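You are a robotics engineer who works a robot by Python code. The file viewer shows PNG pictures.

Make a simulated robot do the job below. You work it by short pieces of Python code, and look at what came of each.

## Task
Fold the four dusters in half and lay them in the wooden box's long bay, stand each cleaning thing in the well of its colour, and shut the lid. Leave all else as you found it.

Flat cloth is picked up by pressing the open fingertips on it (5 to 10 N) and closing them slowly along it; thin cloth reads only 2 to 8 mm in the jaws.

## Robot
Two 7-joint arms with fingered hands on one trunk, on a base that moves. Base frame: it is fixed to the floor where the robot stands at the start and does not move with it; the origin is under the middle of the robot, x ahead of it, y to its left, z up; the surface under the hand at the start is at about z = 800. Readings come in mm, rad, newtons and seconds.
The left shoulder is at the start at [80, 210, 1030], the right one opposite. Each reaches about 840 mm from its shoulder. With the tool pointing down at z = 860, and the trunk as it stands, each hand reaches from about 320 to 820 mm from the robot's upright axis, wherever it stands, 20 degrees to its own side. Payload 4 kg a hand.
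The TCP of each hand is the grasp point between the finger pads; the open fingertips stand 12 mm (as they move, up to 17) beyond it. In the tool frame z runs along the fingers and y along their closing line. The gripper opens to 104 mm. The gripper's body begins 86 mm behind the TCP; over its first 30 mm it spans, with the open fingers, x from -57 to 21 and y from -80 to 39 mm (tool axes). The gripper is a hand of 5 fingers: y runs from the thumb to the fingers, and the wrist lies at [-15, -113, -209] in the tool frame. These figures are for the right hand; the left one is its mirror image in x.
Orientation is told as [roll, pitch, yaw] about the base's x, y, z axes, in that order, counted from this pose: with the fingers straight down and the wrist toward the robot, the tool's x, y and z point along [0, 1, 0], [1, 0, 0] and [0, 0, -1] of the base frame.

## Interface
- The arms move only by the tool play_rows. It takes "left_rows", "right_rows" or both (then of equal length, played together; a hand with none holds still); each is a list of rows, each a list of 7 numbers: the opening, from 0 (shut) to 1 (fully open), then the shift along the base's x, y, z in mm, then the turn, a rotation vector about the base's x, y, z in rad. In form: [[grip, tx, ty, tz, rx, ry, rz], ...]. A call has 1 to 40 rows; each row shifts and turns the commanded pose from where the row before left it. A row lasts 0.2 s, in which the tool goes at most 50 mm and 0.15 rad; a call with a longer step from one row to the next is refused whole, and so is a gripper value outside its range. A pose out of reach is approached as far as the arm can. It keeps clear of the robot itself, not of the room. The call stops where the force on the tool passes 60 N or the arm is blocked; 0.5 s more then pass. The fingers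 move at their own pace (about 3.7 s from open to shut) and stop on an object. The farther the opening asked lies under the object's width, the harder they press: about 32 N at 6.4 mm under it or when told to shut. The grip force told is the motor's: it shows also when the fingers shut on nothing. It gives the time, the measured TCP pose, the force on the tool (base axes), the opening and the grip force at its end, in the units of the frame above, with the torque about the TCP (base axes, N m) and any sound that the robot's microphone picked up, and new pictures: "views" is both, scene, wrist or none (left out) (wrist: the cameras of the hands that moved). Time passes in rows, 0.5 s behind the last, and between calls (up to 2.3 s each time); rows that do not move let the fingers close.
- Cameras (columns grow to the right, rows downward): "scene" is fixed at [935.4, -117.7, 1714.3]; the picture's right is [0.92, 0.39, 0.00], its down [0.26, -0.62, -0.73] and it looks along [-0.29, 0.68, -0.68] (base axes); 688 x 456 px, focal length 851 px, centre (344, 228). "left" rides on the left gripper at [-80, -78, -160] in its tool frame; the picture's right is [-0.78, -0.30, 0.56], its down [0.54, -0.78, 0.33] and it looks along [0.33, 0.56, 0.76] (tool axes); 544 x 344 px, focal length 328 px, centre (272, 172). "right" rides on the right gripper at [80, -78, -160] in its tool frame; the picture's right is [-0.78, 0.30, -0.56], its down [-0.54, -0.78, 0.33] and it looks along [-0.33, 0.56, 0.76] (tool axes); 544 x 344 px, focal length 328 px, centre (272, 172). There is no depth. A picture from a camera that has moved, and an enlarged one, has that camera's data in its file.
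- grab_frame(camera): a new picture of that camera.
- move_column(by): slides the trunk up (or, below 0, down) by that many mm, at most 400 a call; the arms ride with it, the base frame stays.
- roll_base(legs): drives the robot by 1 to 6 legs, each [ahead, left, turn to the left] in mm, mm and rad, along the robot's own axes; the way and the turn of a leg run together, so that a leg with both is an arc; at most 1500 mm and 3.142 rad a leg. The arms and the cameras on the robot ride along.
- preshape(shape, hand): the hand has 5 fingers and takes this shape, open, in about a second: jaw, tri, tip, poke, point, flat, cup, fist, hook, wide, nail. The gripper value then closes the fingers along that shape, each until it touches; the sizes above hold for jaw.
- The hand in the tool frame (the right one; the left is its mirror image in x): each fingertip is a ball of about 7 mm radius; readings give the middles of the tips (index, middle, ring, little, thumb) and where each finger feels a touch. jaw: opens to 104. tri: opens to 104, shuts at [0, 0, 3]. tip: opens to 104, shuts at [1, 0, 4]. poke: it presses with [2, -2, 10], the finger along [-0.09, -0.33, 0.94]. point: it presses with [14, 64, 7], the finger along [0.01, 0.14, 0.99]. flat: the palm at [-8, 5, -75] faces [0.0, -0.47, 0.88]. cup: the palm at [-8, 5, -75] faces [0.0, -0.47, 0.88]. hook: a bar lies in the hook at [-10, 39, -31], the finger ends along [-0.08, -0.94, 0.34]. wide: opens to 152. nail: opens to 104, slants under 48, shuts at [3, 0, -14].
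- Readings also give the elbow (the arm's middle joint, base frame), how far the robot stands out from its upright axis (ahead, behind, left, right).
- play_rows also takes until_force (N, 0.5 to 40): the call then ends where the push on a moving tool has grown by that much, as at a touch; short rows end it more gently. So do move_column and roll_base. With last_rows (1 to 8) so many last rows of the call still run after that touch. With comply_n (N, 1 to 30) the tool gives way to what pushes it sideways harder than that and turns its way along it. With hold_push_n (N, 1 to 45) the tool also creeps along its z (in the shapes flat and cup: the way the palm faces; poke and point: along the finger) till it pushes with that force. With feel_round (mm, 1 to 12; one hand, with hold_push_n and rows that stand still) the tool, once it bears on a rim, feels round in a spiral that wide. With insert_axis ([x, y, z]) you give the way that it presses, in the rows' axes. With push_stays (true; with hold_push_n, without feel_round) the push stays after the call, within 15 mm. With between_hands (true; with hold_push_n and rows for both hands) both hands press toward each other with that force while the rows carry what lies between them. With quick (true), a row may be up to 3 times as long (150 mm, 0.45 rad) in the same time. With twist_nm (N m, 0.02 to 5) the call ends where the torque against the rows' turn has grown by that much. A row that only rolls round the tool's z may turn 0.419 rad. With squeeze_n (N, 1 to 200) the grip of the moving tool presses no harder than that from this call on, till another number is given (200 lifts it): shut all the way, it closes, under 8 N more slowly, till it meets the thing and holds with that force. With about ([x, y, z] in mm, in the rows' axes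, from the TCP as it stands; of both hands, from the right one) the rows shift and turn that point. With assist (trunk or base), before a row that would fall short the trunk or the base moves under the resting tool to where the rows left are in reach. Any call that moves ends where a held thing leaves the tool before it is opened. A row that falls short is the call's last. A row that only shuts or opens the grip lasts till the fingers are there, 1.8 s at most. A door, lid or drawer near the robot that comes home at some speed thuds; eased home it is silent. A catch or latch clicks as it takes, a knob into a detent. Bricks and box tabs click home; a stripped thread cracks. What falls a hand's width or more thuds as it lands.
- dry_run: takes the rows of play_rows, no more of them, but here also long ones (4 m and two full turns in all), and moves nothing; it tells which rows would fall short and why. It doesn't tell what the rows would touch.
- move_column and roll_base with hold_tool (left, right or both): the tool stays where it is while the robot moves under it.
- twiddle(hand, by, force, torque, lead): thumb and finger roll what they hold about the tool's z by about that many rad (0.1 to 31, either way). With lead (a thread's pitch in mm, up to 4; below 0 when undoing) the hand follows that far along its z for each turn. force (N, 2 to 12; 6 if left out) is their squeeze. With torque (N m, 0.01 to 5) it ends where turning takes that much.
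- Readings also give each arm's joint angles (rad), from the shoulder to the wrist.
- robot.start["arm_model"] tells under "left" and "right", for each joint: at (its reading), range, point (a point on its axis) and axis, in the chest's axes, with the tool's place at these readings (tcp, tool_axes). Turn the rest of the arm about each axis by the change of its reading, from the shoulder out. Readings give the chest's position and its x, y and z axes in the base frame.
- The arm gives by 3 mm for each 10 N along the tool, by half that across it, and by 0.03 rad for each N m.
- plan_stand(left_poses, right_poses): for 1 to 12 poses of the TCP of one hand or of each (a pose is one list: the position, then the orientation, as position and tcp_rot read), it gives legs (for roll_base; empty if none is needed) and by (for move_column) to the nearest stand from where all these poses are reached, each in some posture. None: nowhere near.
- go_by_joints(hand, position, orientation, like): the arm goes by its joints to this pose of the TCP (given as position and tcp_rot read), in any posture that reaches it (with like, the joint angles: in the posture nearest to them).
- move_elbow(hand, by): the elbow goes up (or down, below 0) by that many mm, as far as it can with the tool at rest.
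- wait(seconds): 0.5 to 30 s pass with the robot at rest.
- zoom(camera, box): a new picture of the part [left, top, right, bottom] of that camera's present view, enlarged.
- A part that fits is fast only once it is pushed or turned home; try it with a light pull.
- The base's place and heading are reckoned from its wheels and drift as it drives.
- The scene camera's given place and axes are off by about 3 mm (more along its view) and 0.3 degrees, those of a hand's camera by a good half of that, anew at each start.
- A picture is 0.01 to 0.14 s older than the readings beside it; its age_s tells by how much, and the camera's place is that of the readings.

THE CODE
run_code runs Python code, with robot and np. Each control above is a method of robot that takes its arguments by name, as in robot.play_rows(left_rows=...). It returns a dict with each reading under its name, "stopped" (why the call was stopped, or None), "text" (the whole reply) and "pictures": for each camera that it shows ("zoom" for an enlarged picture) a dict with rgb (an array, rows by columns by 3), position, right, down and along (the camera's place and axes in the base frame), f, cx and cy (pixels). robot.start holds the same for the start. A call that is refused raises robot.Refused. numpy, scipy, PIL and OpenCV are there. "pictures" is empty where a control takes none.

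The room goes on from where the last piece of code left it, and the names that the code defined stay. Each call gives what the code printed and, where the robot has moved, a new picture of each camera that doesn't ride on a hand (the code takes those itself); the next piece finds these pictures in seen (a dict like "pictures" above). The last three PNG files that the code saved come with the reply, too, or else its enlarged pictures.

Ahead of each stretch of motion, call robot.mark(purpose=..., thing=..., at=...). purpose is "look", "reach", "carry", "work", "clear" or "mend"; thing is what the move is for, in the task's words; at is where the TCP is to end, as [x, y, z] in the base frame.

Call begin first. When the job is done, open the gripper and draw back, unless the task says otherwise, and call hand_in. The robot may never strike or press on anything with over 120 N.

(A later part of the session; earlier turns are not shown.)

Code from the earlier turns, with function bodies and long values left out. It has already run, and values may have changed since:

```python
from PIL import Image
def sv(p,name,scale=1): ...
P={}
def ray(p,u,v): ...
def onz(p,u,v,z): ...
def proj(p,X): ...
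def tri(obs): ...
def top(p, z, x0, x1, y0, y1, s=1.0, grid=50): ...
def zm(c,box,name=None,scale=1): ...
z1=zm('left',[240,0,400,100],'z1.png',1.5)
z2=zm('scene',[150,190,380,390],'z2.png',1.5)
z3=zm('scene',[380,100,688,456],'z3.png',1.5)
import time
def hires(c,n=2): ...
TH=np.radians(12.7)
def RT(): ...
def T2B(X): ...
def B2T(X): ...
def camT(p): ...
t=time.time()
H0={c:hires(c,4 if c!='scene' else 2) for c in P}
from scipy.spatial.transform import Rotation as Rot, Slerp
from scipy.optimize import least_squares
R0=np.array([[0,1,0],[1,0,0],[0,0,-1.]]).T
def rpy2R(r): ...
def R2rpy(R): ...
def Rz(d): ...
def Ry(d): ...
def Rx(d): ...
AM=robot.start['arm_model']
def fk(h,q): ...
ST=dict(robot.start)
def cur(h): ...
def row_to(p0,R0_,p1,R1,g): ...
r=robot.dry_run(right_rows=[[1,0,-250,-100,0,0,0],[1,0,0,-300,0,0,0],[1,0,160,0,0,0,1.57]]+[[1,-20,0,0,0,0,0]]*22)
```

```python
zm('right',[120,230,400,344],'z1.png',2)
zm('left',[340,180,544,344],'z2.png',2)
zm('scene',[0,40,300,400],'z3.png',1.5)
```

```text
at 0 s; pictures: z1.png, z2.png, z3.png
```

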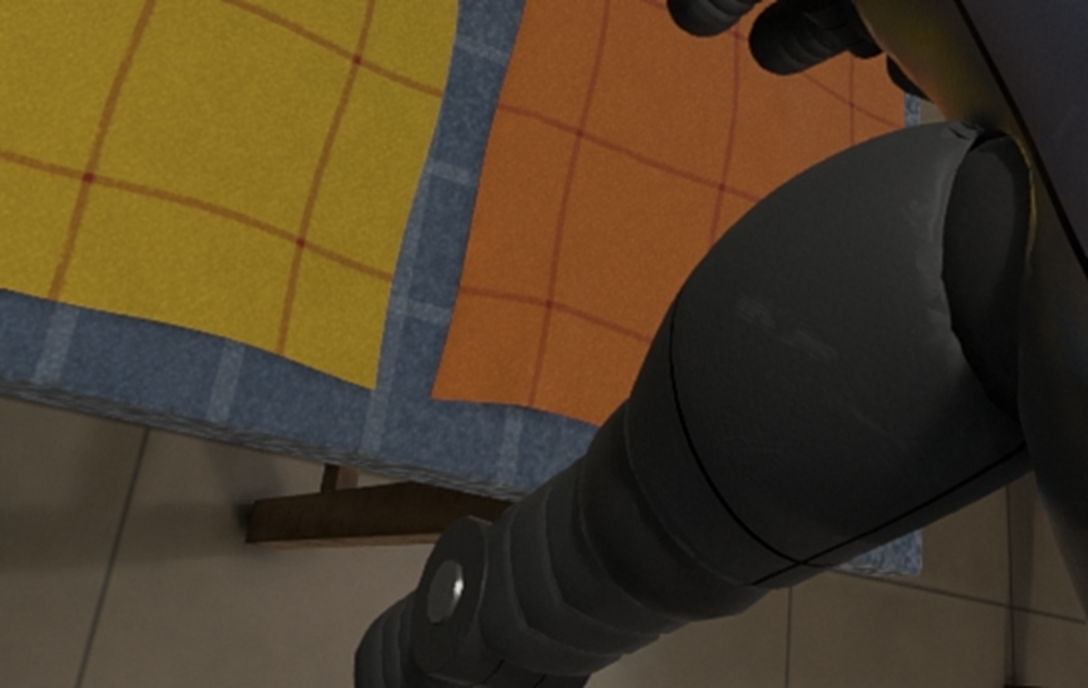

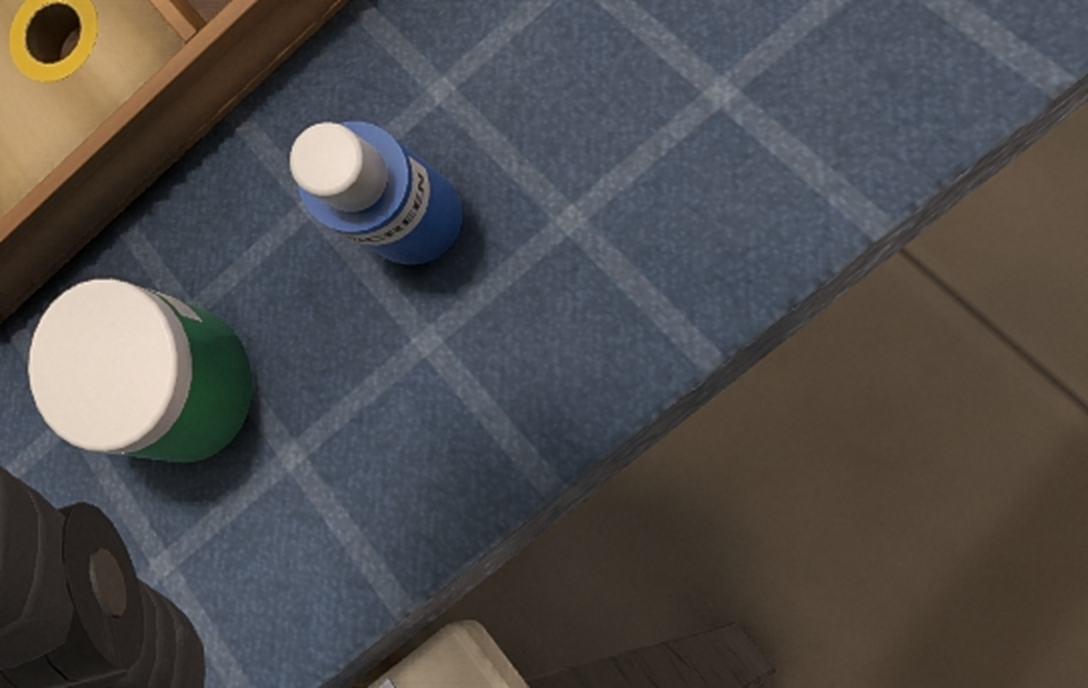

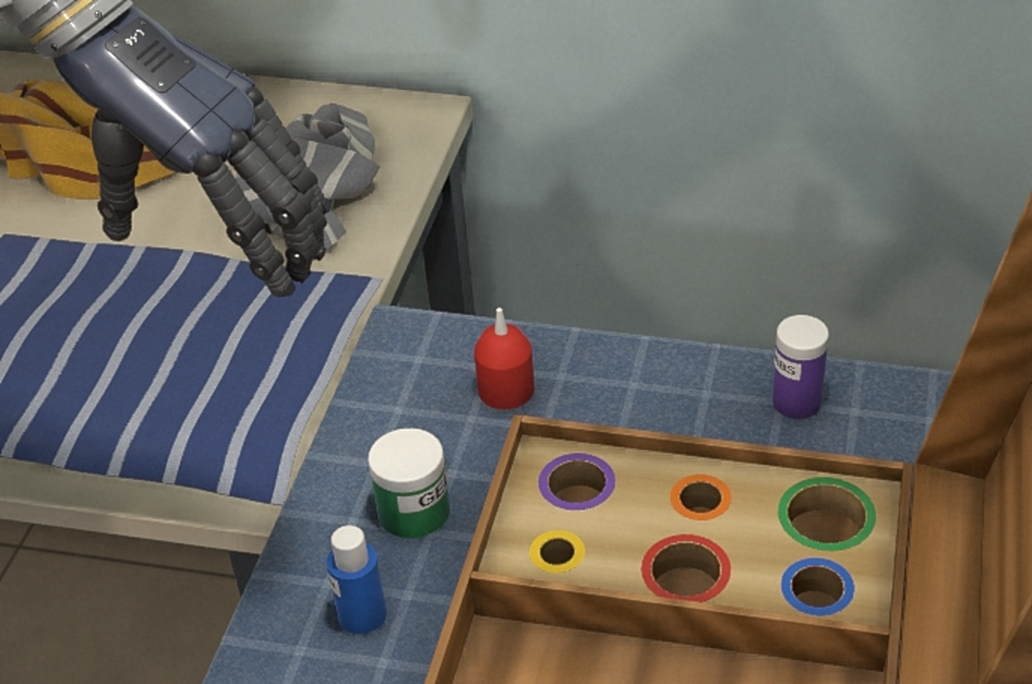

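```python
for dz in (-300,-200,-100):
    rows=[[1,0,-250,-100,0,0,0],[1,0,0,dz,0,0,0],[1,-100,160,0,0,0,1.57]]+[[1,-20,0,0,0,0,0]]*32
    r=robot.dry_run(right_rows=rows);print(dz,r['text'],'\n')
rows=[[1,0,-250,-100,0,0,0],[1,-100,0,-400,0,0,0],[1,-150,0,-100,0,0,0]]+[[1,0,0,-20,0,0,0]]*20
print(robot.dry_run(right_rows=rows)['text'])
for x in (300,250,200):
  print(x,robot.plan_stand(right_poses=[[x,-200,250,0,0,0]])['text'])
```

```text
-300 right hand would fall short: row 23, 24, 25, 26, 27, 28, 29, 30, 31, 32, 33, 34, 35 (row 23: the arm would meet the robot's body; short by 19.0 mm and 0.0 rad; another posture of the arm reaches the last pose; with assist the robot looks for a place from which the rows are in reach)
right fingertips at the last pose, as now bent (base frame): [[-301.0, 57.0, 703.0], [-284.0, 58.0, 702.0], [-267.0, 58.0, 706.0], [-252.0, 56.0, 725.0], [-295.0, -60.0, 704.0]] 

-200 right hand would fall short: row 11, 12, 13, 14, 15, 16, 17, 18, 19, 20, 21, 22, 23, 24, 25, 26, 27, 28, 29, 30, 31, 32, 33, 34, 35 (row 11: the arm would meet the robot's body; short by 20.0 mm and 0.0 rad; another posture of the arm reaches the last pose; with assist the robot looks for a place from which the rows are in reach)
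right fingertips at the last pose, as now bent (base frame): [[-301.0, 57.0, 803.0], [-284.0, 58.0, 802.0], [-267.0, 58.0, 806.0], [-252.0, 56.0, 825.0], [-295.0, -60.0, 804.0]] 

-100 right hand would fall short: row 3, 4, 5, 6, 7, 8, 9, 10, 11, 12, 13, 14, 15, 16, 17, 18, 19, 20, 21, 22, 23, 24, 25, 26, 27, 28, 29, 30, 31, 32, 33, 34, 35 (row 3: the arm would meet the robot's body; short by 50.0 mm and 0.401 rad; another posture of the arm reaches the last pose; with assist the robot looks for a place from which the rows are in reach)
right fingertips at the last pose, as now bent (base frame): [[-301.0, 57.0, 903.0], [-284.0, 58.0, 902.0], [-267.0, 58.0, 906.0], [-252.0, 56.0, 925.0], [-295.0, -60.0, 904.0]] 

right hand would fall short: row 3, 4, 5, 6, 7, 8, 9, 10, 11, 12, 13, 14, 15, 16, 17, 18, 19, 20, 21, 22, 23 (row 3: joint 3 at its end (1 is at the shoulder); short by 145.0 mm and 0.0 rad; no clear posture reaches the last pose from here; it does with the base -71.0 mm ahead and 71.0 to the left and the trunk moved by -300.0; with assist the robot looks for a place from which the rows are in reach)
right fingertips at the last pose, as now bent (base frame): [[253.0, -155.0, 103.0], [254.0, -172.0, 102.0], [254.0, -189.0, 106.0], [252.0, -204.0, 125.0], [136.0, -161.0, 104.0]]
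300 legs: []
by: -100.0
250 legs: [[0.0, 75.0, 0.0]]
by: -100.0
200 legs: [[-75.0, 0.0, 0.0]]
by: -100.0
at 0 s; pictures: scene
```

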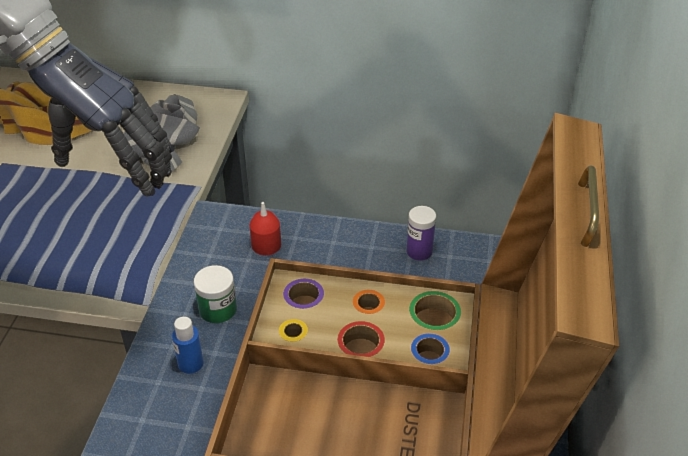

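```python
def ori(yaw,fwd=0,lean=0):
    # table frame: yaw about z; fwd: fingertips lead along +a; lean: hand body leans to +b
    return Rx(-lean)@Ry(-fwd)@Rz(yaw)@R0
def vdry(stand,wl=None,wr=None,g=0.5):
    a0,b0,hd,dz=stand;kw={}
    for h,w in(('left',wl),('right',wr)):
        if w is None: continue
        p,R=cur(h);rows=[]
        bx,by,bh=ST['robot x, y, heading'];Rb=Rz(np.degrees(bh))
        for (q,Q) in w:
            q=Rb@Rz(-hd)@(np.array(q,float)-[a0,b0,dz])+[bx,by,0];Q=Rb@Rz(-hd)@Q
            rows.append(row_to(p,R,q,Q,g));p,R=q,Q
        kw[h+'_rows']=rows
    t=robot.dry_run(**kw)['text']
    return ' | '.join(l for l in t.split('\n') if 'fingertips' not in l)
DUS={'yellow':(621,8),'pink':(902,7),'orange':(622,-274),'cream':(902,-271)}
def seq(n,yl=-90,yr=90,fl=0,fr=0,lean=15):
    a,b=DUS[n]
    wl=[((a-90,b,900),ori(yl,fl)),((a-90,b,808),ori(yl,fl)),((a-90,b,950),ori(yl,fl)),((690,130,940),ori(yl,fl)),((690,315,845),ori(yl,fl,lean))]
    wr=[((a+85,b,900),ori(yr,fr)),((a+85,b,808),ori(yr,fr)),((a+85,b,950),ori(yr,fr)),((865,130,940),ori(yr,fr)),((865,315,845),ori(yr,fr,lean))]
    return wl,wr
for st in[(300,0,15,60),(300,0,25,60),(330,0,15,60)]:
    for n in DUS:
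        print(st,n,vdry(st,*seq(n,-80,80,0,10)))
```

```text
(300, 0, 15, 60) yellow left hand would fall short: row 1 (row 1: the arm would meet the other arm; short by 39.0 mm and 0.105 rad; another posture of the arm reaches the last pose; with assist the robot looks for a place from which the rows are in reach) | right hand would fall short: row 1 (row 1: the arm would meet the other arm; short by 34.0 mm and 0.105 rad; another posture of the arm reaches the last pose; with assist the robot looks for a place from which the rows are in reach)
(300, 0, 15, 60) pink every row is in reach
(300, 0, 15, 60) orange left hand would fall short: row 1, 3, 4 (row 1: the arm would meet the other arm; short by 459.0 mm and 0.873 rad; another posture of the arm reaches the last pose; with assist the robot looks for a place from which the rows are in reach) | right hand would fall short: row 1, 2, 3 (row 1: the arm would meet the other arm; short by 284.0 mm and 0.593 rad; another posture of the arm reaches the last pose; with assist the robot looks for a place from which the rows are in reach)
(300, 0, 15, 60) cream left hand would fall short: row 1, 2, 3 (row 1: the arm would meet the other arm; short by 357.0 mm and 0.663 rad; another posture of the arm reaches the last pose; with assist the robot looks for a place from which the rows are in reach) | right hand would fall short: row 1 (row 1: the arm would meet the other arm; short by 193.0 mm and 0.367 rad; another posture of the arm reaches the last pose; with assist the robot looks for a place from which the rows are in reach)
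(300, 0, 25, 60) yellow left hand would fall short: row 1 (row 1: the arm would meet the other arm; short by 78.0 mm and 0.227 rad; another posture of the arm reaches the last pose; with assist the robot looks for a place from which the rows are in reach) | right hand would fall short: row 1 (row 1: the arm would meet the other arm; short by 73.0 mm and 0.192 rad; another posture of the arm reaches the last pose; with assist the robot looks for a place from which the rows are in reach)
(300, 0, 25, 60) pink every row is in reach
(300, 0, 25, 60) orange left hand would fall short: row 1, 3, 4 (row 1: the arm would meet the other arm; short by 488.0 mm and 0.995 rad; another posture of the arm reaches the last pose; with assist the robot looks for a place from which the rows are in reach) | right hand would fall short: row 1, 2, 3 (row 1: the arm would meet the robot's body; short by 327.0 mm and 0.524 rad; another posture of the arm reaches the last pose; with assist the robot looks for a place from which the rows are in reach)
(300, 0, 25, 60) cream left hand would fall short: row 1, 2, 3, 4 (row 1: the arm would meet the other arm; short by 505.0 mm and 0.96 rad; another posture of the arm reaches the last pose; with assist the robot looks for a place from which the rows are in reach) | right hand would fall short: row 1 (row 1: the arm would meet the other arm; short by 354.0 mm and 0.506 rad; another posture of the arm reaches the last pose; with assist the robot looks for a place from which the rows are in reach)
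(330, 0, 15, 60) yellow left hand would fall short: row 1 (row 1: the arm would meet the other arm; short by 197.0 mm and 0.541 rad; another posture of the arm reaches the last pose; with assist the robot looks for a place from which the rows are in reach)
(330, 0, 15, 60) pink every row is in reach
(330, 0, 15, 60) orange left hand would fall short: row 1, 2, 3, 4 (row 1: the arm would meet the other arm; short by 463.0 mm and 0.873 rad; another posture of the arm reaches the last pose; with assist the robot looks for a place from which the rows are in reach) | right hand would fall short: row 1, 2, 3 (row 1: the arm would meet the other arm; short by 284.0 mm and 0.593 rad; another posture of the arm reaches the last pose; with assist the robot looks for a place from which the rows are in reach)
(330, 0, 15, 60) cream left hand would fall short: row 1 (row 1: the arm would meet the other arm; short by 377.0 mm and 0.716 rad; another posture of the arm reaches the last pose; with assist the robot looks for a place from which the rows are in reach) | right hand would fall short: row 1 (row 1: the arm would meet the other arm; short by 222.0 mm and 0.436 rad; another posture of the arm reaches the last pose; with assist the robot looks for a place from which the rows are in reach)
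at 0 s; pictures: scene
```

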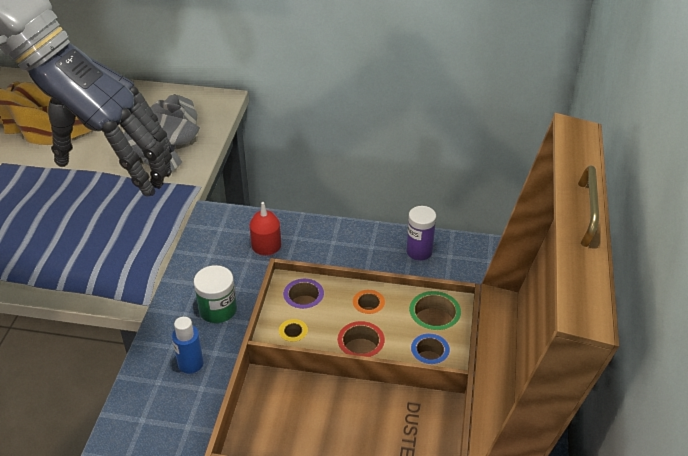

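```python
def slerp(Ra,Rb,t): return Rot.from_rotvec(Rot.from_matrix(Rb@Ra.T).as_rotvec()*t).as_matrix()@Ra
def ang(Ra,Rb): return np.linalg.norm(Rot.from_matrix(Rb@Ra.T).as_rotvec())
def vdry(stand,wl=None,wr=None,g=0.5,step=90):
    a0,b0,hd,dz=stand;W={}
    bx,by,bh=ST['robot x, y, heading'];Rb=Rz(np.degrees(bh))
    for h,w in(('left',wl),('right',wr)):
        if w is None: continue
        W[h]=[cur(h)]+[(Rb@Rz(-hd)@(np.array(q,float)-[a0,b0,dz])+[bx,by,0],Rb@Rz(-hd)@Q) for q,Q in w]
    n=len(list(W.values())[0]);kw={h+'_rows':[] for h in W};ends=[]
    for i in range(n-1):
        k=int(np.ceil(max(max(np.linalg.norm(W[h][i+1][0]-W[h][i][0])/step,ang(W[h][i][1],W[h][i+1][1])/0.35) for h in W)))
        k=max(k,1)
        for h in W:
            r=np.array(row_to(*W[h][i],*W[h][i+1],g));r[1:]/=k
            kw[h+'_rows']+=[r.tolist()]*k
        ends.append(len(kw[h+'_rows']))
    t=robot.dry_run(**kw)['text']
    import re
    t=' | '.join(l for l in t.split('\n') if 'fingertips' not in l)
    t=re.sub(r'; with assist[^)]*','',t)
    return ends,t
def seq(n,yl=-90,yr=90,fl=0,fr=0,lean=15):
    a,b=DUS[n]
    wl=[((690,200,980),ori(yl,fl)),((a-90,b,900),ori(yl,fl)),((a-90,b,808),ori(yl,fl)),((a-90,b,950),ori(yl,fl)),((690,130,940),ori(yl,fl)),((690,315,845),ori(yl,fl,lean))]
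    wr=[((865,0,980),ori(yr,fr)),((a+85,b,900),ori(yr,fr)),((a+85,b,808),ori(yr,fr)),((a+85,b,950),ori(yr,fr)),((865,130,940),ori(yr,fr)),((865,315,845),ori(yr,fr,lean))]
    return wl,wr
for st in[(300,0,15,60),(300,0,5,100),(280,0,20,100)]:
    for n in DUS:
        print(st,n,vdry(st,*seq(n,-80,80,0,10)))
```

```text
(300, 0, 15, 60) yellow ([5, 8, 10, 12, 15, 18], 'left hand would fall short: row 8, 9 (row 8: the arm would meet the other arm; short by 79.0 mm and 0.0 rad; another posture of the arm reaches the last pose)')
(300, 0, 15, 60) pink ([5, 8, 10, 12, 14, 17], 'every row is in reach')
(300, 0, 15, 60) orange ([5, 11, 13, 15, 20, 23], 'left hand would fall short: row 7, 10, 11, 12, 14, 15, 16, 17, 18, 19 (row 7: the arm would meet the other arm; short by 8.0 mm and 0.0 rad; another posture of the arm reaches the last pose) | right hand would fall short: row 11, 12, 13, 14 (row 11: joint 2, 7 at its end (1 is at the shoulder); short by 8.0 mm and 0.0 rad; another posture of the arm reaches the last pose)')
(300, 0, 15, 60) cream ([5, 11, 13, 15, 20, 23], 'left hand would fall short: row 9, 10, 11, 12, 13, 14, 15 (row 9: the arm would meet the other arm; short by 55.0 mm and 0.0 rad; another posture of the arm reaches the last pose) | right hand would fall short: row 12, 13 (row 12: the arm would meet the other arm; short by 23.0 mm and 0.0 rad; another posture of the arm reaches the last pose)')
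(300, 0, 5, 100) yellow ([5, 8, 10, 12, 15, 18], 'left hand would fall short: row 8, 11, 12 (row 8: the arm would meet the other arm; short by 15.0 mm and 0.0 rad; another posture of the arm reaches the last pose) | right hand would fall short: row 12, 18 (row 12: the arm would meet the other arm; short by 33.0 mm and 0.0 rad; no clear posture reaches the last pose from here; it does with the base 71.0 mm ahead and 71.0 to the left; it does with the tool turned by [0.262, -0.419, 0.157] rad about the base axes)')
(300, 0, 5, 100) pink ([5, 8, 10, 12, 14, 17], 'right hand would fall short: row 17 (row 17: joint 4 at its end (1 is at the shoulder); short by 32.0 mm and 0.035 rad; no clear posture reaches the last pose from here; it does with the base 71.0 mm ahead and 71.0 to the left; it does with the tool turned by [0.262, -0.419, 0.157] rad about the base axes)')
(300, 0, 5, 100) orange ([5, 11, 13, 15, 20, 23], 'left hand would fall short: row 7, 8, 9, 10, 11, 14, 15, 16, 17 (row 7: the arm would meet the other arm; short by 13.0 mm and 0.0 rad; another posture of the arm reaches the last pose) | right hand would fall short: row 12, 13, 23 (row 12: the arm would meet the other arm; short by 26.0 mm and 0.0 rad; no clear posture reaches the last pose from here; it does with the base 71.0 mm ahead and 71.0 to the left; it does with the tool turned by [0.262, -0.419, 0.157] rad about the base axes)')
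(300, 0, 5, 100) cream ([5, 11, 13, 15, 20, 23], 'right hand would fall short: row 23 (row 23: joint 4 at its end (1 is at the shoulder); short by 32.0 mm and 0.035 rad; no clear posture reaches the last pose from here; it does with the base 71.0 mm ahead and 71.0 to the left; it does with the tool turned by [0.262, -0.419, 0.157] rad about the base axes)')
(280, 0, 20, 100) yellow ([6, 9, 11, 13, 16, 19], 'left hand would fall short: row 8, 9, 10 (row 8: the arm would meet the other arm; short by 8.0 mm and 0.0 rad; another posture of the arm reaches the last pose) | right hand would fall short: row 10 (row 10: the arm would meet the other arm; short by 24.0 mm and 0.0 rad; another posture of the arm reaches the last pose)')
(280, 0, 20, 100) pink ([6, 9, 11, 13, 15, 18], 'every row is in reach')
(280, 0, 20, 100) orange ([6, 12, 14, 16, 21, 24], 'left hand would fall short: row 9, 10, 11, 12, 15, 16, 17, 18 (row 9: the arm would meet the other arm; short by 54.0 mm and 0.0 rad; another posture of the arm reaches the last pose) | right hand would fall short: row 12, 13, 14, 15, 16, 18 (row 12: the arm would meet the other arm; short by 38.0 mm and 0.0 rad; another posture of the arm reaches the last pose)')
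(280, 0, 20, 100) cream ([6, 12, 14, 16, 21, 24], 'left hand would fall short: row 10, 11, 12, 13, 14, 15, 16, 17 (row 10: the arm would meet the other arm; short by 67.0 mm and 0.0 rad; another posture of the arm reaches the last pose) | right hand would fall short: row 17 (row 17: the arm would meet the other arm; short by 81.0 mm and 0.0 rad; another posture of the arm reaches the last pose)')
at 0 s; pictures: scene
```

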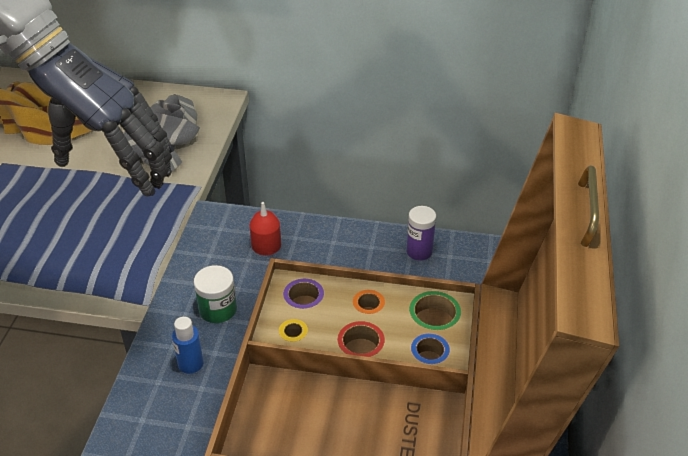

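```python
def gaptest(yl,yr,fl=0,fr=0,g=0.5,along='a'):
    st=(250,0,10,60)
    if along=='a':
        wl=[((700,150,980),ori(yl,fl)),((600,8,830),ori(yl,fl))]+[((600,8,830),ori(yl,fl))]*22
        wr=[((865,-100,980),ori(yr,fr)),((840,8,830),ori(yr,fr))]+[((840-5*i,8,830),ori(yr,fr)) for i in range(1,23)]
    else:
        wl=[((700,250,980),ori(yl,fl)),((750,100,830),ori(yl,fl))]+[((750,100,830),ori(yl,fl))]*22
        wr=[((750,-150,980),ori(yr,fr)),((750,-140,830),ori(yr,fr))]+[((750,-140+5*i,830),ori(yr,fr)) for i in range(1,23)]
    e,t=vdry(st,wl,wr,g)
    import re
    m=re.findall(r'\(row (\d+): ([^;]*)',t)
    return [(240-5*(int(r)-e[1]),w) for r,w in m]
for a in[(-90,90,0,0),(-80,80,0,10),(-80,80,0,0),(-70,70,0,0),(-90,75,0,0),(-75,90,0,0),(-90,90,0,10),(-90,90,10,10)]:
    print(a,gaptest(*a))
for a in[(0,0),(-15,15),(-25,25)]: print('b',a,gaptest(*a,along='b'))
```

```text
(-90, 90, 0, 0) []
(-80, 80, 0, 10) []
(-80, 80, 0, 0) []
(-70, 70, 0, 0) [(240, 'the arm would meet the other arm')]
(-90, 75, 0, 0) []
(-75, 90, 0, 0) []
(-90, 90, 0, 10) []
(-90, 90, 10, 10) [(240, 'the arm would meet the other arm')]
b (0, 0) []
b (-15, 15) []
b (-25, 25) []
at 0 s; pictures: scene
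```

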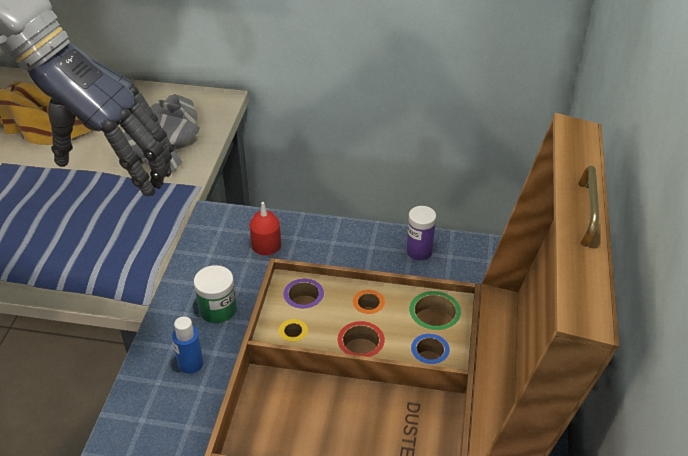

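```python
CH=np.array([2.0,2.3,1029.6])
def rotv(ax,t):
    K=np.array([[0,-ax[2],ax[1]],[ax[2],0,-ax[0]],[-ax[1],ax[0],0]]);return np.eye(3)+np.sin(t)*K+(1-np.cos(t))*K@K
AMn={h:(np.array(AM[h]['point']),np.array(AM[h]['axis'])/np.linalg.norm(AM[h]['axis'],axis=1)[:,None],np.array(AM[h]['at']),np.array(AM[h]['range'])) for h in AM}
def fk(h,q):
    P_,A_,at,_=AMn[h];R=np.eye(3);t=np.zeros(3);pts=[]
    for i in range(7):
        p=P_[i];pts.append(R@p+t);Ri=rotv(A_[i],q[i]-at[i]);t=R@(p-Ri@p)+t;R=R@Ri
    return R@np.array(AM[h]['tcp'])+t,R@np.array(AM[h]['tool_axes']).T,np.array(pts)
def ik(h,p,R,q0,w=3):
    rg=AMn[h][3];mid=rg.mean(1);half=(rg[:,1]-rg[:,0])/2
    def f(q):
        a,B,pts=fk(h,q)
        return np.r_[(a-p),200*Rot.from_matrix(B@R.T).as_rotvec(),w*((q-mid)/half)**3,0.3*(q-q0)]
    s=least_squares(f,np.clip(q0,rg[:,0]+1e-3,rg[:,1]-1e-3),bounds=(rg[:,0],rg[:,1]))
    return s.x,np.linalg.norm(s.fun[:6])
def vik(stand,h,w,q0=None):
    a0,b0,hd,dz=stand;q=np.array(q0 if q0 is not None else ([0.3,1.3,-1.2,1.3,1.2,-1.4,0] if h=='left' else [-0.3,1.3,1.2,1.3,-1.2,-1.4,0]))
    for (p,Q) in w:
        pr=Rz(-hd)@(np.array(p,float)-[a0,b0,dz])-CH;q,e=ik(h,pr,Rz(-hd)@Q,q)
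        pts=(fk(h,q)[2]+CH)@Rz(hd).T+[a0,b0,dz]
        print(' ',h,np.round(p),'q',q.round(2),'err %.1f'%e,'elb',pts[3].round(),'wr',pts[5].round(),'ext %.0f'%np.linalg.norm(pts[5]-pts[1]))
st=(300,0,15,80)
for n in DUS:
    wl,wr=seq(n,-80,80,0,10);print(n)
    vik(st,'left',[wl[2],wl[3],wl[5]]);vik(st,'right',[wr[2],wr[3],wr[5]])
```

```text
yellow
  left [531   8 808] q [ 0.51  0.97 -1.73  2.17  0.99 -1.14 -0.01] err 0.0 elb [488. 411. 944.] wr [ 526.  122. 1017.] ext 245
  left [531   8 950] q [ 0.34  1.44 -1.27  2.22  1.52 -1.26  0.21] err 0.0 elb [ 557.  407. 1067.] wr [ 526.  122. 1159.] ext 232
  left [690 315 845] q [ 1.    1.15 -1.36  1.3   2.01 -1.54 -1.39] err 0.0 elb [386. 489. 985.] wr [ 685.  480. 1017.] ext 453
  right [706   8 808] q [-1.15  1.35  1.88  2.1  -0.58 -1.69 -2.22] err 0.0 elb [ 461.  111. 1051.] wr [ 665. -106. 1013.] ext 264
  right [706   8 950] q [-1.15  1.81  1.49  2.15 -1.16 -1.74 -2.15] err 0.0 elb [ 457.  109. 1179.] wr [ 665. -106. 1155.] ext 250
  right [865 315 845] q [-0.68  1.43  0.91  0.25 -0.78 -1.14 -0.77] err 0.2 elb [ 592.   66. 1055.] wr [ 824.  257. 1073.] ext 590
pink
  left [812   7 808] q [ 0.    1.14 -1.15  1.02  1.45 -1.21 -0.82] err 0.0 elb [578. 312. 977.] wr [ 807.  121. 1017.] ext 503
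  left [812   7 950] q [ 0.01  1.43 -1.12  1.06  1.62 -1.38 -0.67] err 0.0 elb [ 603.  319. 1060.] wr [ 807.  121. 1159.] ext 497
  left [690 315 845] q [ 1.    1.15 -1.36  1.3   2.01 -1.54 -1.39] err 0.0 elb [386. 489. 985.] wr [ 685.  480. 1017.] ext 453
  right [987   7 808] q [ 0.41  1.05 -0.73  0.86  1.12 -1.25 -1.1 ] err 0.0 elb [ 680. -231.  947.] wr [ 946. -107. 1013.] ext 528
  right [987   7 950] q [ 0.5   1.41 -1.    0.91  1.48 -1.33 -0.89] err 0.0 elb [ 714. -267. 1050.] wr [ 946. -107. 1155.] ext 522
  right [865 315 845] q [-0.49  1.42 -0.85  0.25  0.87 -1.13 -0.56] err 0.2 elb [ 658.    7. 1053.] wr [ 824.  257. 1073.] ext 590
orange
  left [ 532 -274  808] q [-0.69  1.08 -1.27  1.35  0.85 -1.09  0.29] err 0.0 elb [569. 133. 963.] wr [ 527. -160. 1017.] ext 444
  left [ 532 -274  950] q [-0.7   1.44 -1.22  1.38  1.14 -1.28  0.36] err 0.0 elb [ 600.  116. 1063.] wr [ 527. -160. 1159.] ext 437
  left [690 315 845] q [ 1.    1.15 -1.35  1.3   2.   -1.54 -1.38] err 0.0 elb [386. 489. 984.] wr [ 685.  480. 1017.] ext 453
  right [ 707 -274  808] q [-0.    1.41  1.81  1.85 -1.14 -2.01 -3.  ] err 14.3 elb [ 714.  -86. 1068.] wr [ 679. -380. 1016.] ext 330
  right [ 707 -274  950] q [ 0.06  2.13  1.81  1.9  -1.79 -1.83 -3.  ] err 0.3 elb [ 673. -112. 1274.] wr [ 666. -388. 1155.] ext 316
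  right [865 315 845] q [-0.69  1.44  1.02  0.25 -0.88 -1.13 -0.78] err 0.2 elb [ 590.   69. 1060.] wr [ 824.  257. 1073.] ext 590
cream
  left [ 812 -271  808] q [-0.92  1.4  -0.57  0.03  1.07 -0.91 -0.91] err 16.0 elb [ 561.   53. 1042.] wr [ 787. -144. 1015.] ext 599
  left [ 812 -271  950] q [-0.92  1.63 -0.44  0.03  0.89 -1.14 -0.79] err 12.0 elb [ 566.   46. 1110.] wr [ 792. -146. 1155.] ext 599
  left [690 315 845] q [ 1.    1.14 -1.35  1.3   2.   -1.54 -1.38] err 0.0 elb [386. 488. 983.] wr [ 685.  480. 1017.] ext 453
  right [ 987 -271  808] q [ 0.86  1.19 -0.83  0.6   1.43 -1.47 -1.64] err 0.0 elb [ 649. -348.  984.] wr [ 946. -385. 1013.] ext 561
  right [ 987 -271  950] q [ 0.92  1.48 -1.03  0.66  1.73 -1.58 -1.45] err 0.0 elb [ 657. -378. 1073.] wr [ 946. -385. 1155.] ext 555
  right [865 315 845] q [-0.48  1.42 -0.88  0.25  0.9  -1.13 -0.55] err 0.2 elb [ 659.    6. 1054.] wr [ 824.  257. 1073.] ext 590
at 0 s; pictures: none, as the robot has not moved
```

```python
def free(x,y,z,yaw):
    r=robot.plan_stand(right_poses=[[x,y,z,0,0,yaw]])
    return r.get('legs')==[]
t=time.time()
for z in(80,200,320):
  out=[]
  for d in(0,-25,-45,-65,-90):
    lo,hi=100,450
    for i in range(5):
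        m=(lo+hi)/2
        if free(m*np.cos(np.radians(d)),m*np.sin(np.radians(d)),z,np.radians(d+90)): hi=m
        else: lo=m
    out.append((d,round(hi)))
  print(z,out,round(time.time()-t))
  if time.time()-t>100: break
```

```text
80 [(0, 297), (-25, 297), (-45, 297), (-65, 297), (-90, 297)] 4
200 [(0, 297), (-25, 297), (-45, 297), (-65, 297), (-90, 297)] 8
320 [(0, 111), (-25, 111), (-45, 111), (-65, 111), (-90, 111)] 12
at 0 s; pictures: scene
```

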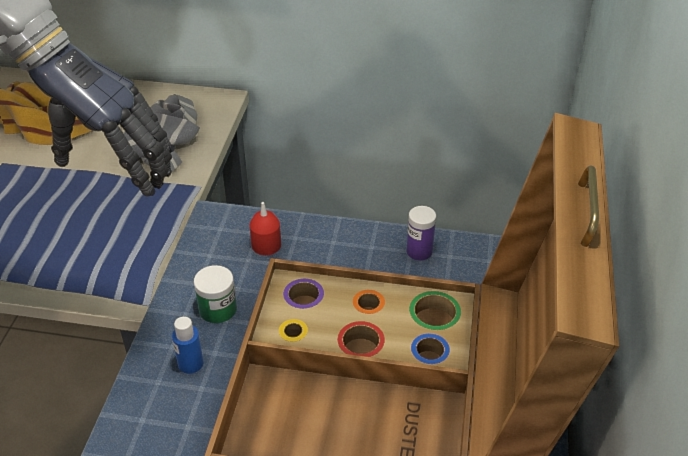

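```python
sv(H0['right'],'a.png',0.7)
Image.fromarray(top(camT(H0['right']),0,-100,1500,-1700,500,0.6,100)).save('b.png')
Image.fromarray(top(camT(H0['left']),0,0,900,-100,1300,0.7,100)).save('c.png')
```

```text
at 0 s; pictures: a.png, b.png, c.png
```

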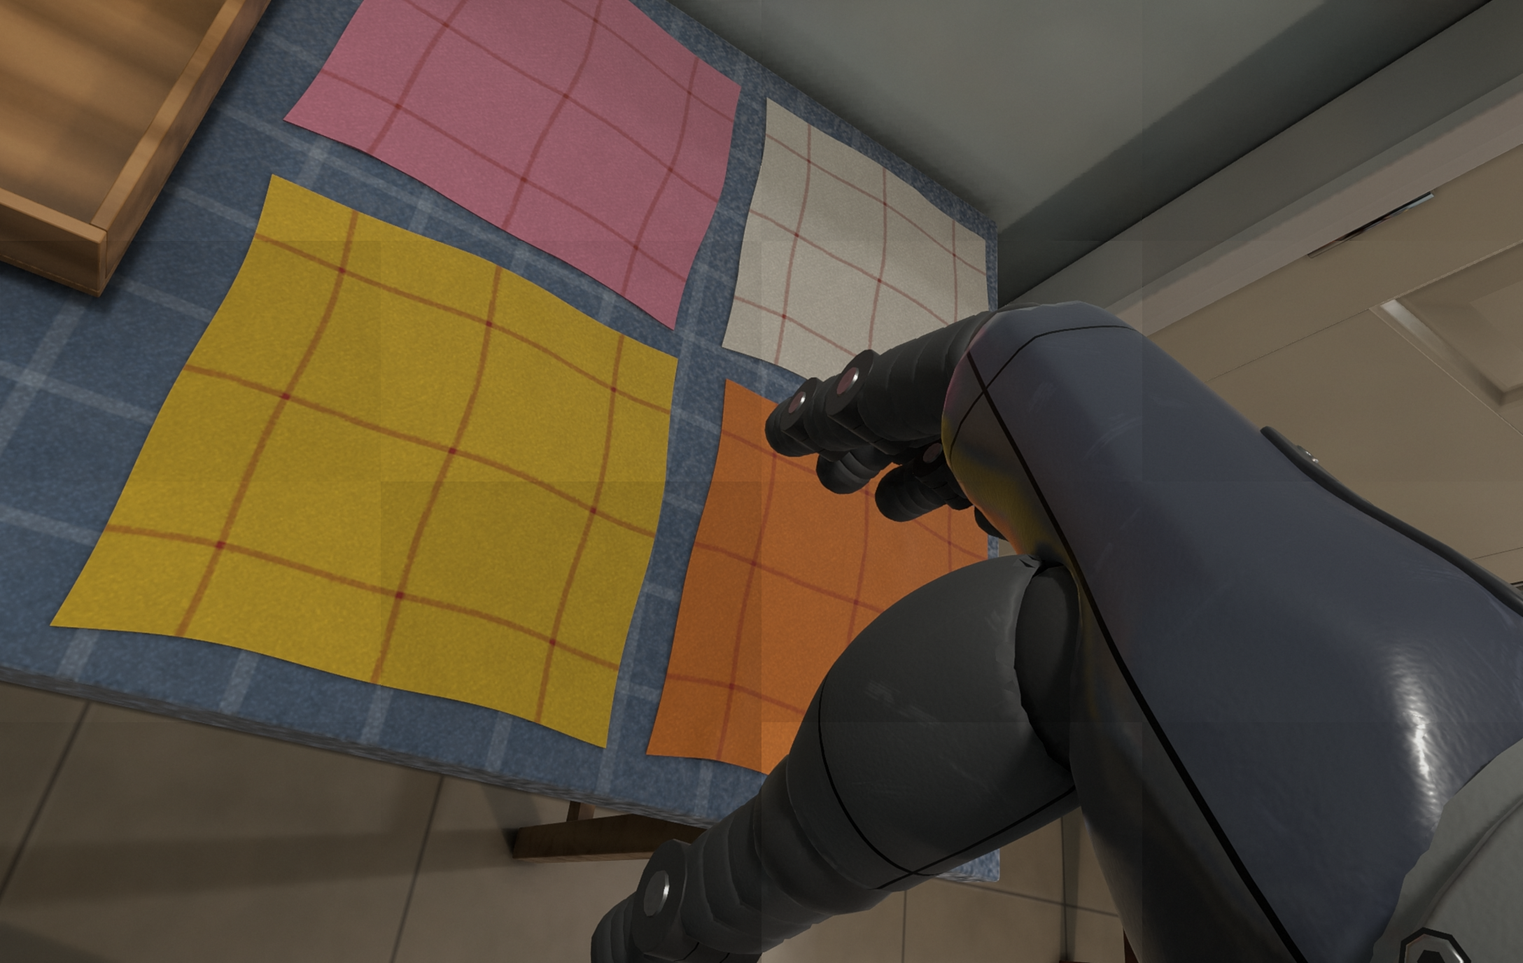

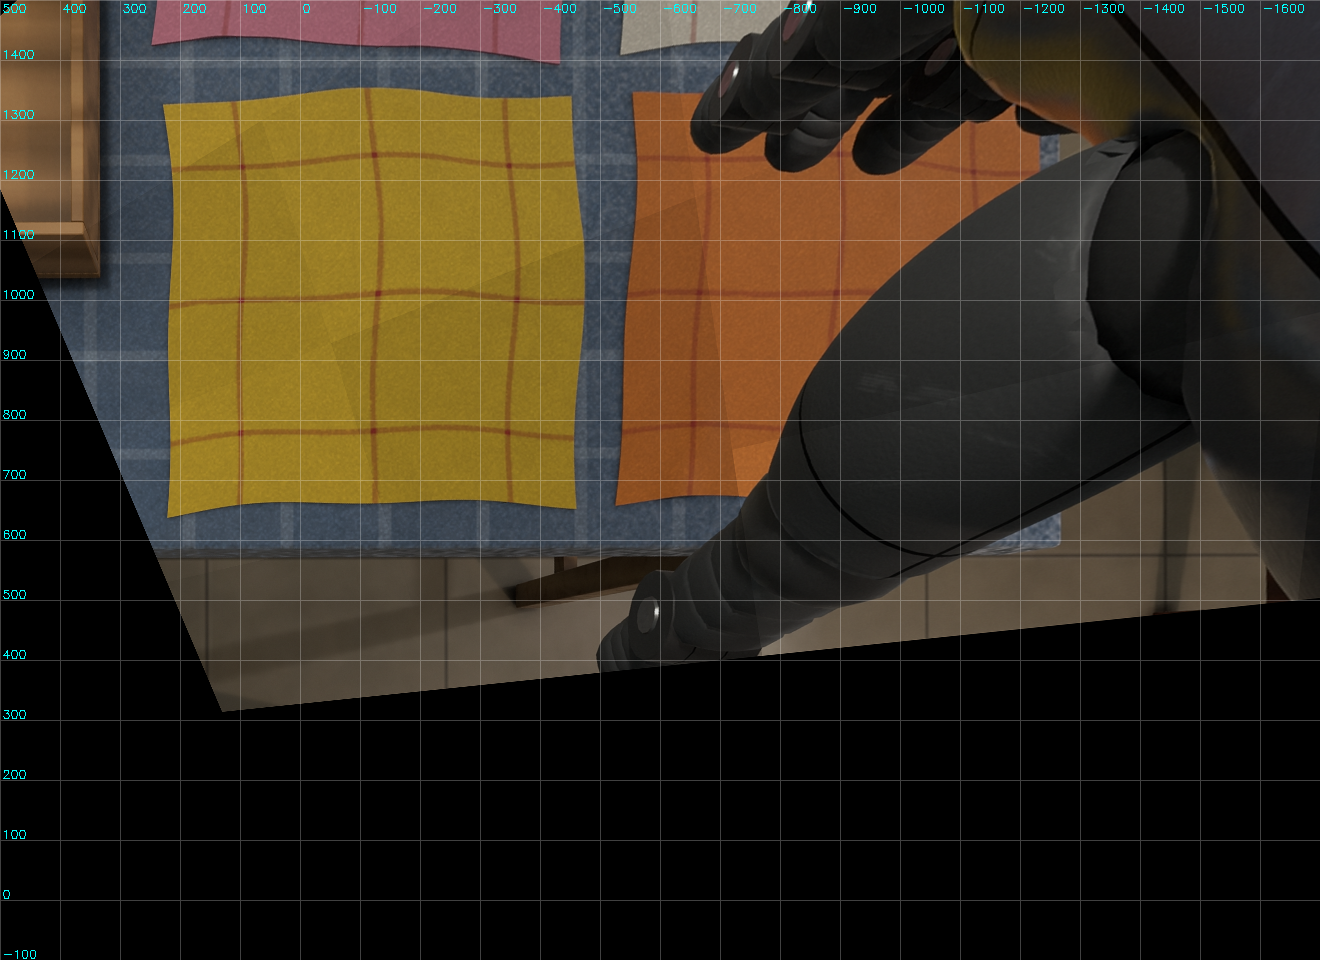

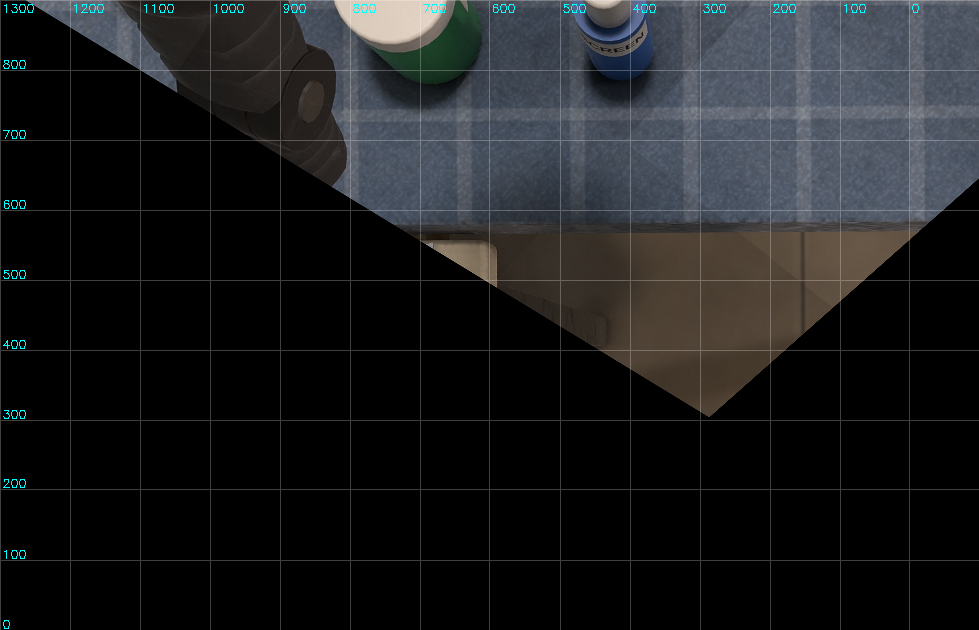

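```python
from scipy.ndimage import uniform_filter1d
OFF=np.zeros(3)   # reported table-frame coords = true + OFF (odometry drift), set from pictures
def upd(r,show=True):
    ST.update({k:v for k,v in r.items() if k not in('pictures','text')})
    if show:
        s='t %.1f stopped=%s'%(ST['t'],r.get('stopped'))
        for h in('left','right'):
            p,R=curT(h)
            s+='\n %s T%s rpyT%s F%s open %.1f grip %.1f elbT%s q%s'%(h,p.round(1),np.degrees(R2rpy(R)).round(1),B2T(ST[h+'_ft_force']).round(1),ST[h+'_opening'],ST[h+'_grip_force'],B2T(ST[h+'_elbow']).round(),np.round(ST[h+'_joint angles'],2))
        known=('t:','left_position','left_tcp','left_ft','left_opening','left_grip','left_shape','left_fingertips','left_joint','left_elbow','right_position','right_tcp','right_ft','right_opening','right_grip','right_shape','right_fingertips','right_joint','right_elbow','trunk travel','robot x','stands out','chest')
        for l in r['text'].split('\n'):
            if not l.startswith(known): s+='\n  > '+l
        print(s)
    return r
def curT(h):
    p,R=cur(h);return B2T(p),RT().T@R
def standT():
    x,y,hd=ST['robot x, y, heading'];p=B2T([x,y,0]);return p[0],p[1],np.degrees(hd-TH)
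def drive(a,b,hd,**kw):
    a0,b0,h0=standT();th=np.radians(hd-h0)
    d=(Rz(-h0)@np.array([a-a0,b-b0,0]))[:2]
    V=np.eye(2) if abs(th)<1e-4 else np.array([[np.sin(th),-(1-np.cos(th))],[1-np.cos(th),np.sin(th)]])/th
    l=np.linalg.solve(V,d)
    r=upd(robot.roll_base(legs=[[float(l[0]),float(l[1]),float(th)]],**kw));print('stand',np.round(standT(),1),'chest',ST['chest position']);return r
def mark(purpose,thing,atT): robot.mark(purpose=purpose,thing=thing,at=[float(v) for v in T2B(atT).round(1)])
def mkrows(W,v=40,w=0.12,smooth=2.0,start=None):
    # W: hand -> list of (p,R,grip[,speed]) in table frame; returns rows (base frame)
    hs=list(W);n=len(W[hs[0]]);K={h:[(start or {}).get(h) or curT(h)]+[(np.array(x[0],float),x[1]) for x in W[h]] for h in hs}
    T=[0]
    for i in range(n):
        vi=W[hs[0]][i][3] if len(W[hs[0]][i])>3 else v
        T.append(T[-1]+max(1e-3,max(max(np.linalg.norm(K[h][i+1][0]-K[h][i][0])/vi,ang(K[h][i][1],K[h][i+1][1])/w) for h in hs)))
    T=np.array(T);N=max(1,int(np.ceil(T[-1]+smooth-1e-6)));T=T*(N-smooth)/T[-1]+smooth/2
    sub=20;ts=np.arange(-2*sub*3,(N+6)*sub+1)/sub;out={}
    for h in hs:
        pp=np.array([k[0] for k in K[h]]);qq=Rot.from_matrix([k[1] for k in K[h]])
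        X=np.stack([np.interp(ts,T,pp[:,j]) for j in range(3)],1)
        Q=Slerp(T,qq)(np.clip(ts,T[0],T[-1])).as_quat()
        for j in range(1,len(Q)):
            if Q[j]@Q[j-1]<0: Q[j]*=-1
        k=int(smooth*sub)|1
        X=uniform_filter1d(X,k,axis=0,mode='nearest');Q=uniform_filter1d(Q,k,axis=0,mode='nearest')
        idx=[int((i+6)*sub) for i in range(N+1)];X=X[idx];Q=Rot.from_quat(Q[idx]).as_matrix()
        X[0],Q[0]=K[h][0];X[-1],Q[-1]=K[h][-1]
        rows=[]
        for i in range(N):
            seg=min(n-1,max(0,int(np.searchsorted(T,i+0.5))-1))
            rows.append(row_to(T2B(X[i]),RT()@Q[i],T2B(X[i+1]),RT()@Q[i+1],W[h][seg][2]))
        out[h+'_rows']=rows
    return out
def dry(rows):
    t=robot.dry_run(**rows)['text'];return ' | '.join(l for l in t.split('\n') if 'fingertips' not in l)
def go(W,v=40,w=0.12,smooth=2.0,check=True,**kw):
    rows=mkrows(W,v,w,smooth);n=len(list(rows.values())[0])
    assert n<=40,n
    if check:
        t=dry(rows)
        if 'every row is in reach' not in t: raise RuntimeError(t)
    return upd(robot.play_rows(**rows,**kw))
vik((250,-130,5,90),'right',[((707,-274,930),ori(85)),((707,-274,812),ori(85))],q0=[0.8,1.1,-1,1.7,1.3,-1.3,-1])
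vik((250,-130,5,90),'left',[((532,-274,930),ori(-85)),((532,-274,812),ori(-85))])
mark('reach','orange duster',(707,-274,930))
upd(robot.move_column(by=90),False)
drive(250,-130,5)
```

```text
right [ 707 -274  930] q [ 1.05  1.36 -1.3   1.69  1.84 -1.4  -0.78] err 0.0 elb [ 500. -582. 1050.] wr [ 712. -388. 1139.] ext 369
  right [ 707 -274  812] q [ 1.09  1.1  -1.49  1.64  1.62 -1.27 -0.95] err 0.0 elb [ 474. -568.  982.] wr [ 712. -388. 1021.] ext 381
  left [ 532 -274  930] q [-0.03  1.37 -1.33  1.83  1.27 -1.22  0.26] err 0.0 elb [ 603.  121. 1055.] wr [ 537. -160. 1139.] ext 334
  left [ 532 -274  812] q [ 0.02  0.99 -1.47  1.77  0.94 -1.12  0.11] err 0.0 elb [557. 133. 954.] wr [ 537. -160. 1021.] ext 348
t 4.2 stopped=None
 left T[ 602.8  359.6 1200.1] rpyT[-0.1  0.2  5. ] F[-2.   0.1  0.3] open 103.8 grip 0.0 elbT[ 302.  384. 1174.] q[ 1.44  1.81 -0.67  1.37  1.63 -1.85  0.06]
 right T[6.790e+02 7.000e-01 1.195e+03] rpyT[-0.1  0.2  5.1] F[-0.8  2.7 -0.5] open 103.6 grip 0.0 elbT[ 432.  -45. 1137.] q[-1.14  1.69  0.43  1.19 -1.19 -2.01  0.09]
stand [ 243.4 -130.     5.2] chest [265.6, -68.7, 1119.6]
at 4 s; pictures: scene
```

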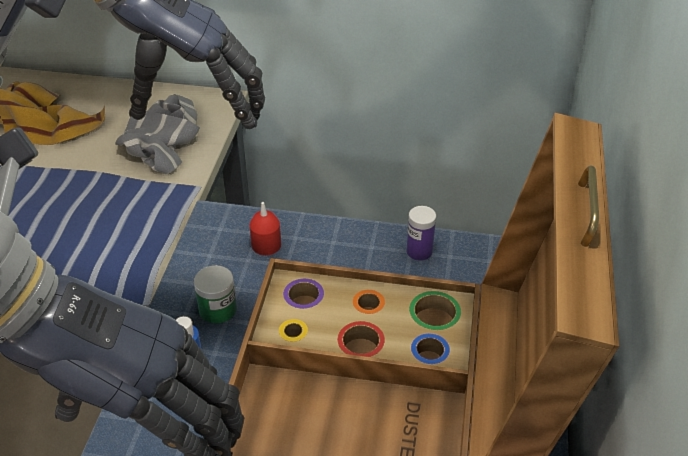

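```python
H1={c:hires(c,3) for c in('left','right')}
sv(H1['left'],'a.png',0.8);sv(H1['right'],'b.png',0.8)
Image.fromarray(top(camT(H1['right']),802,420,1100,-480,280,1.6)).save('c.png')
```

```text
at 4 s; pictures: a.png, b.png, c.png
```

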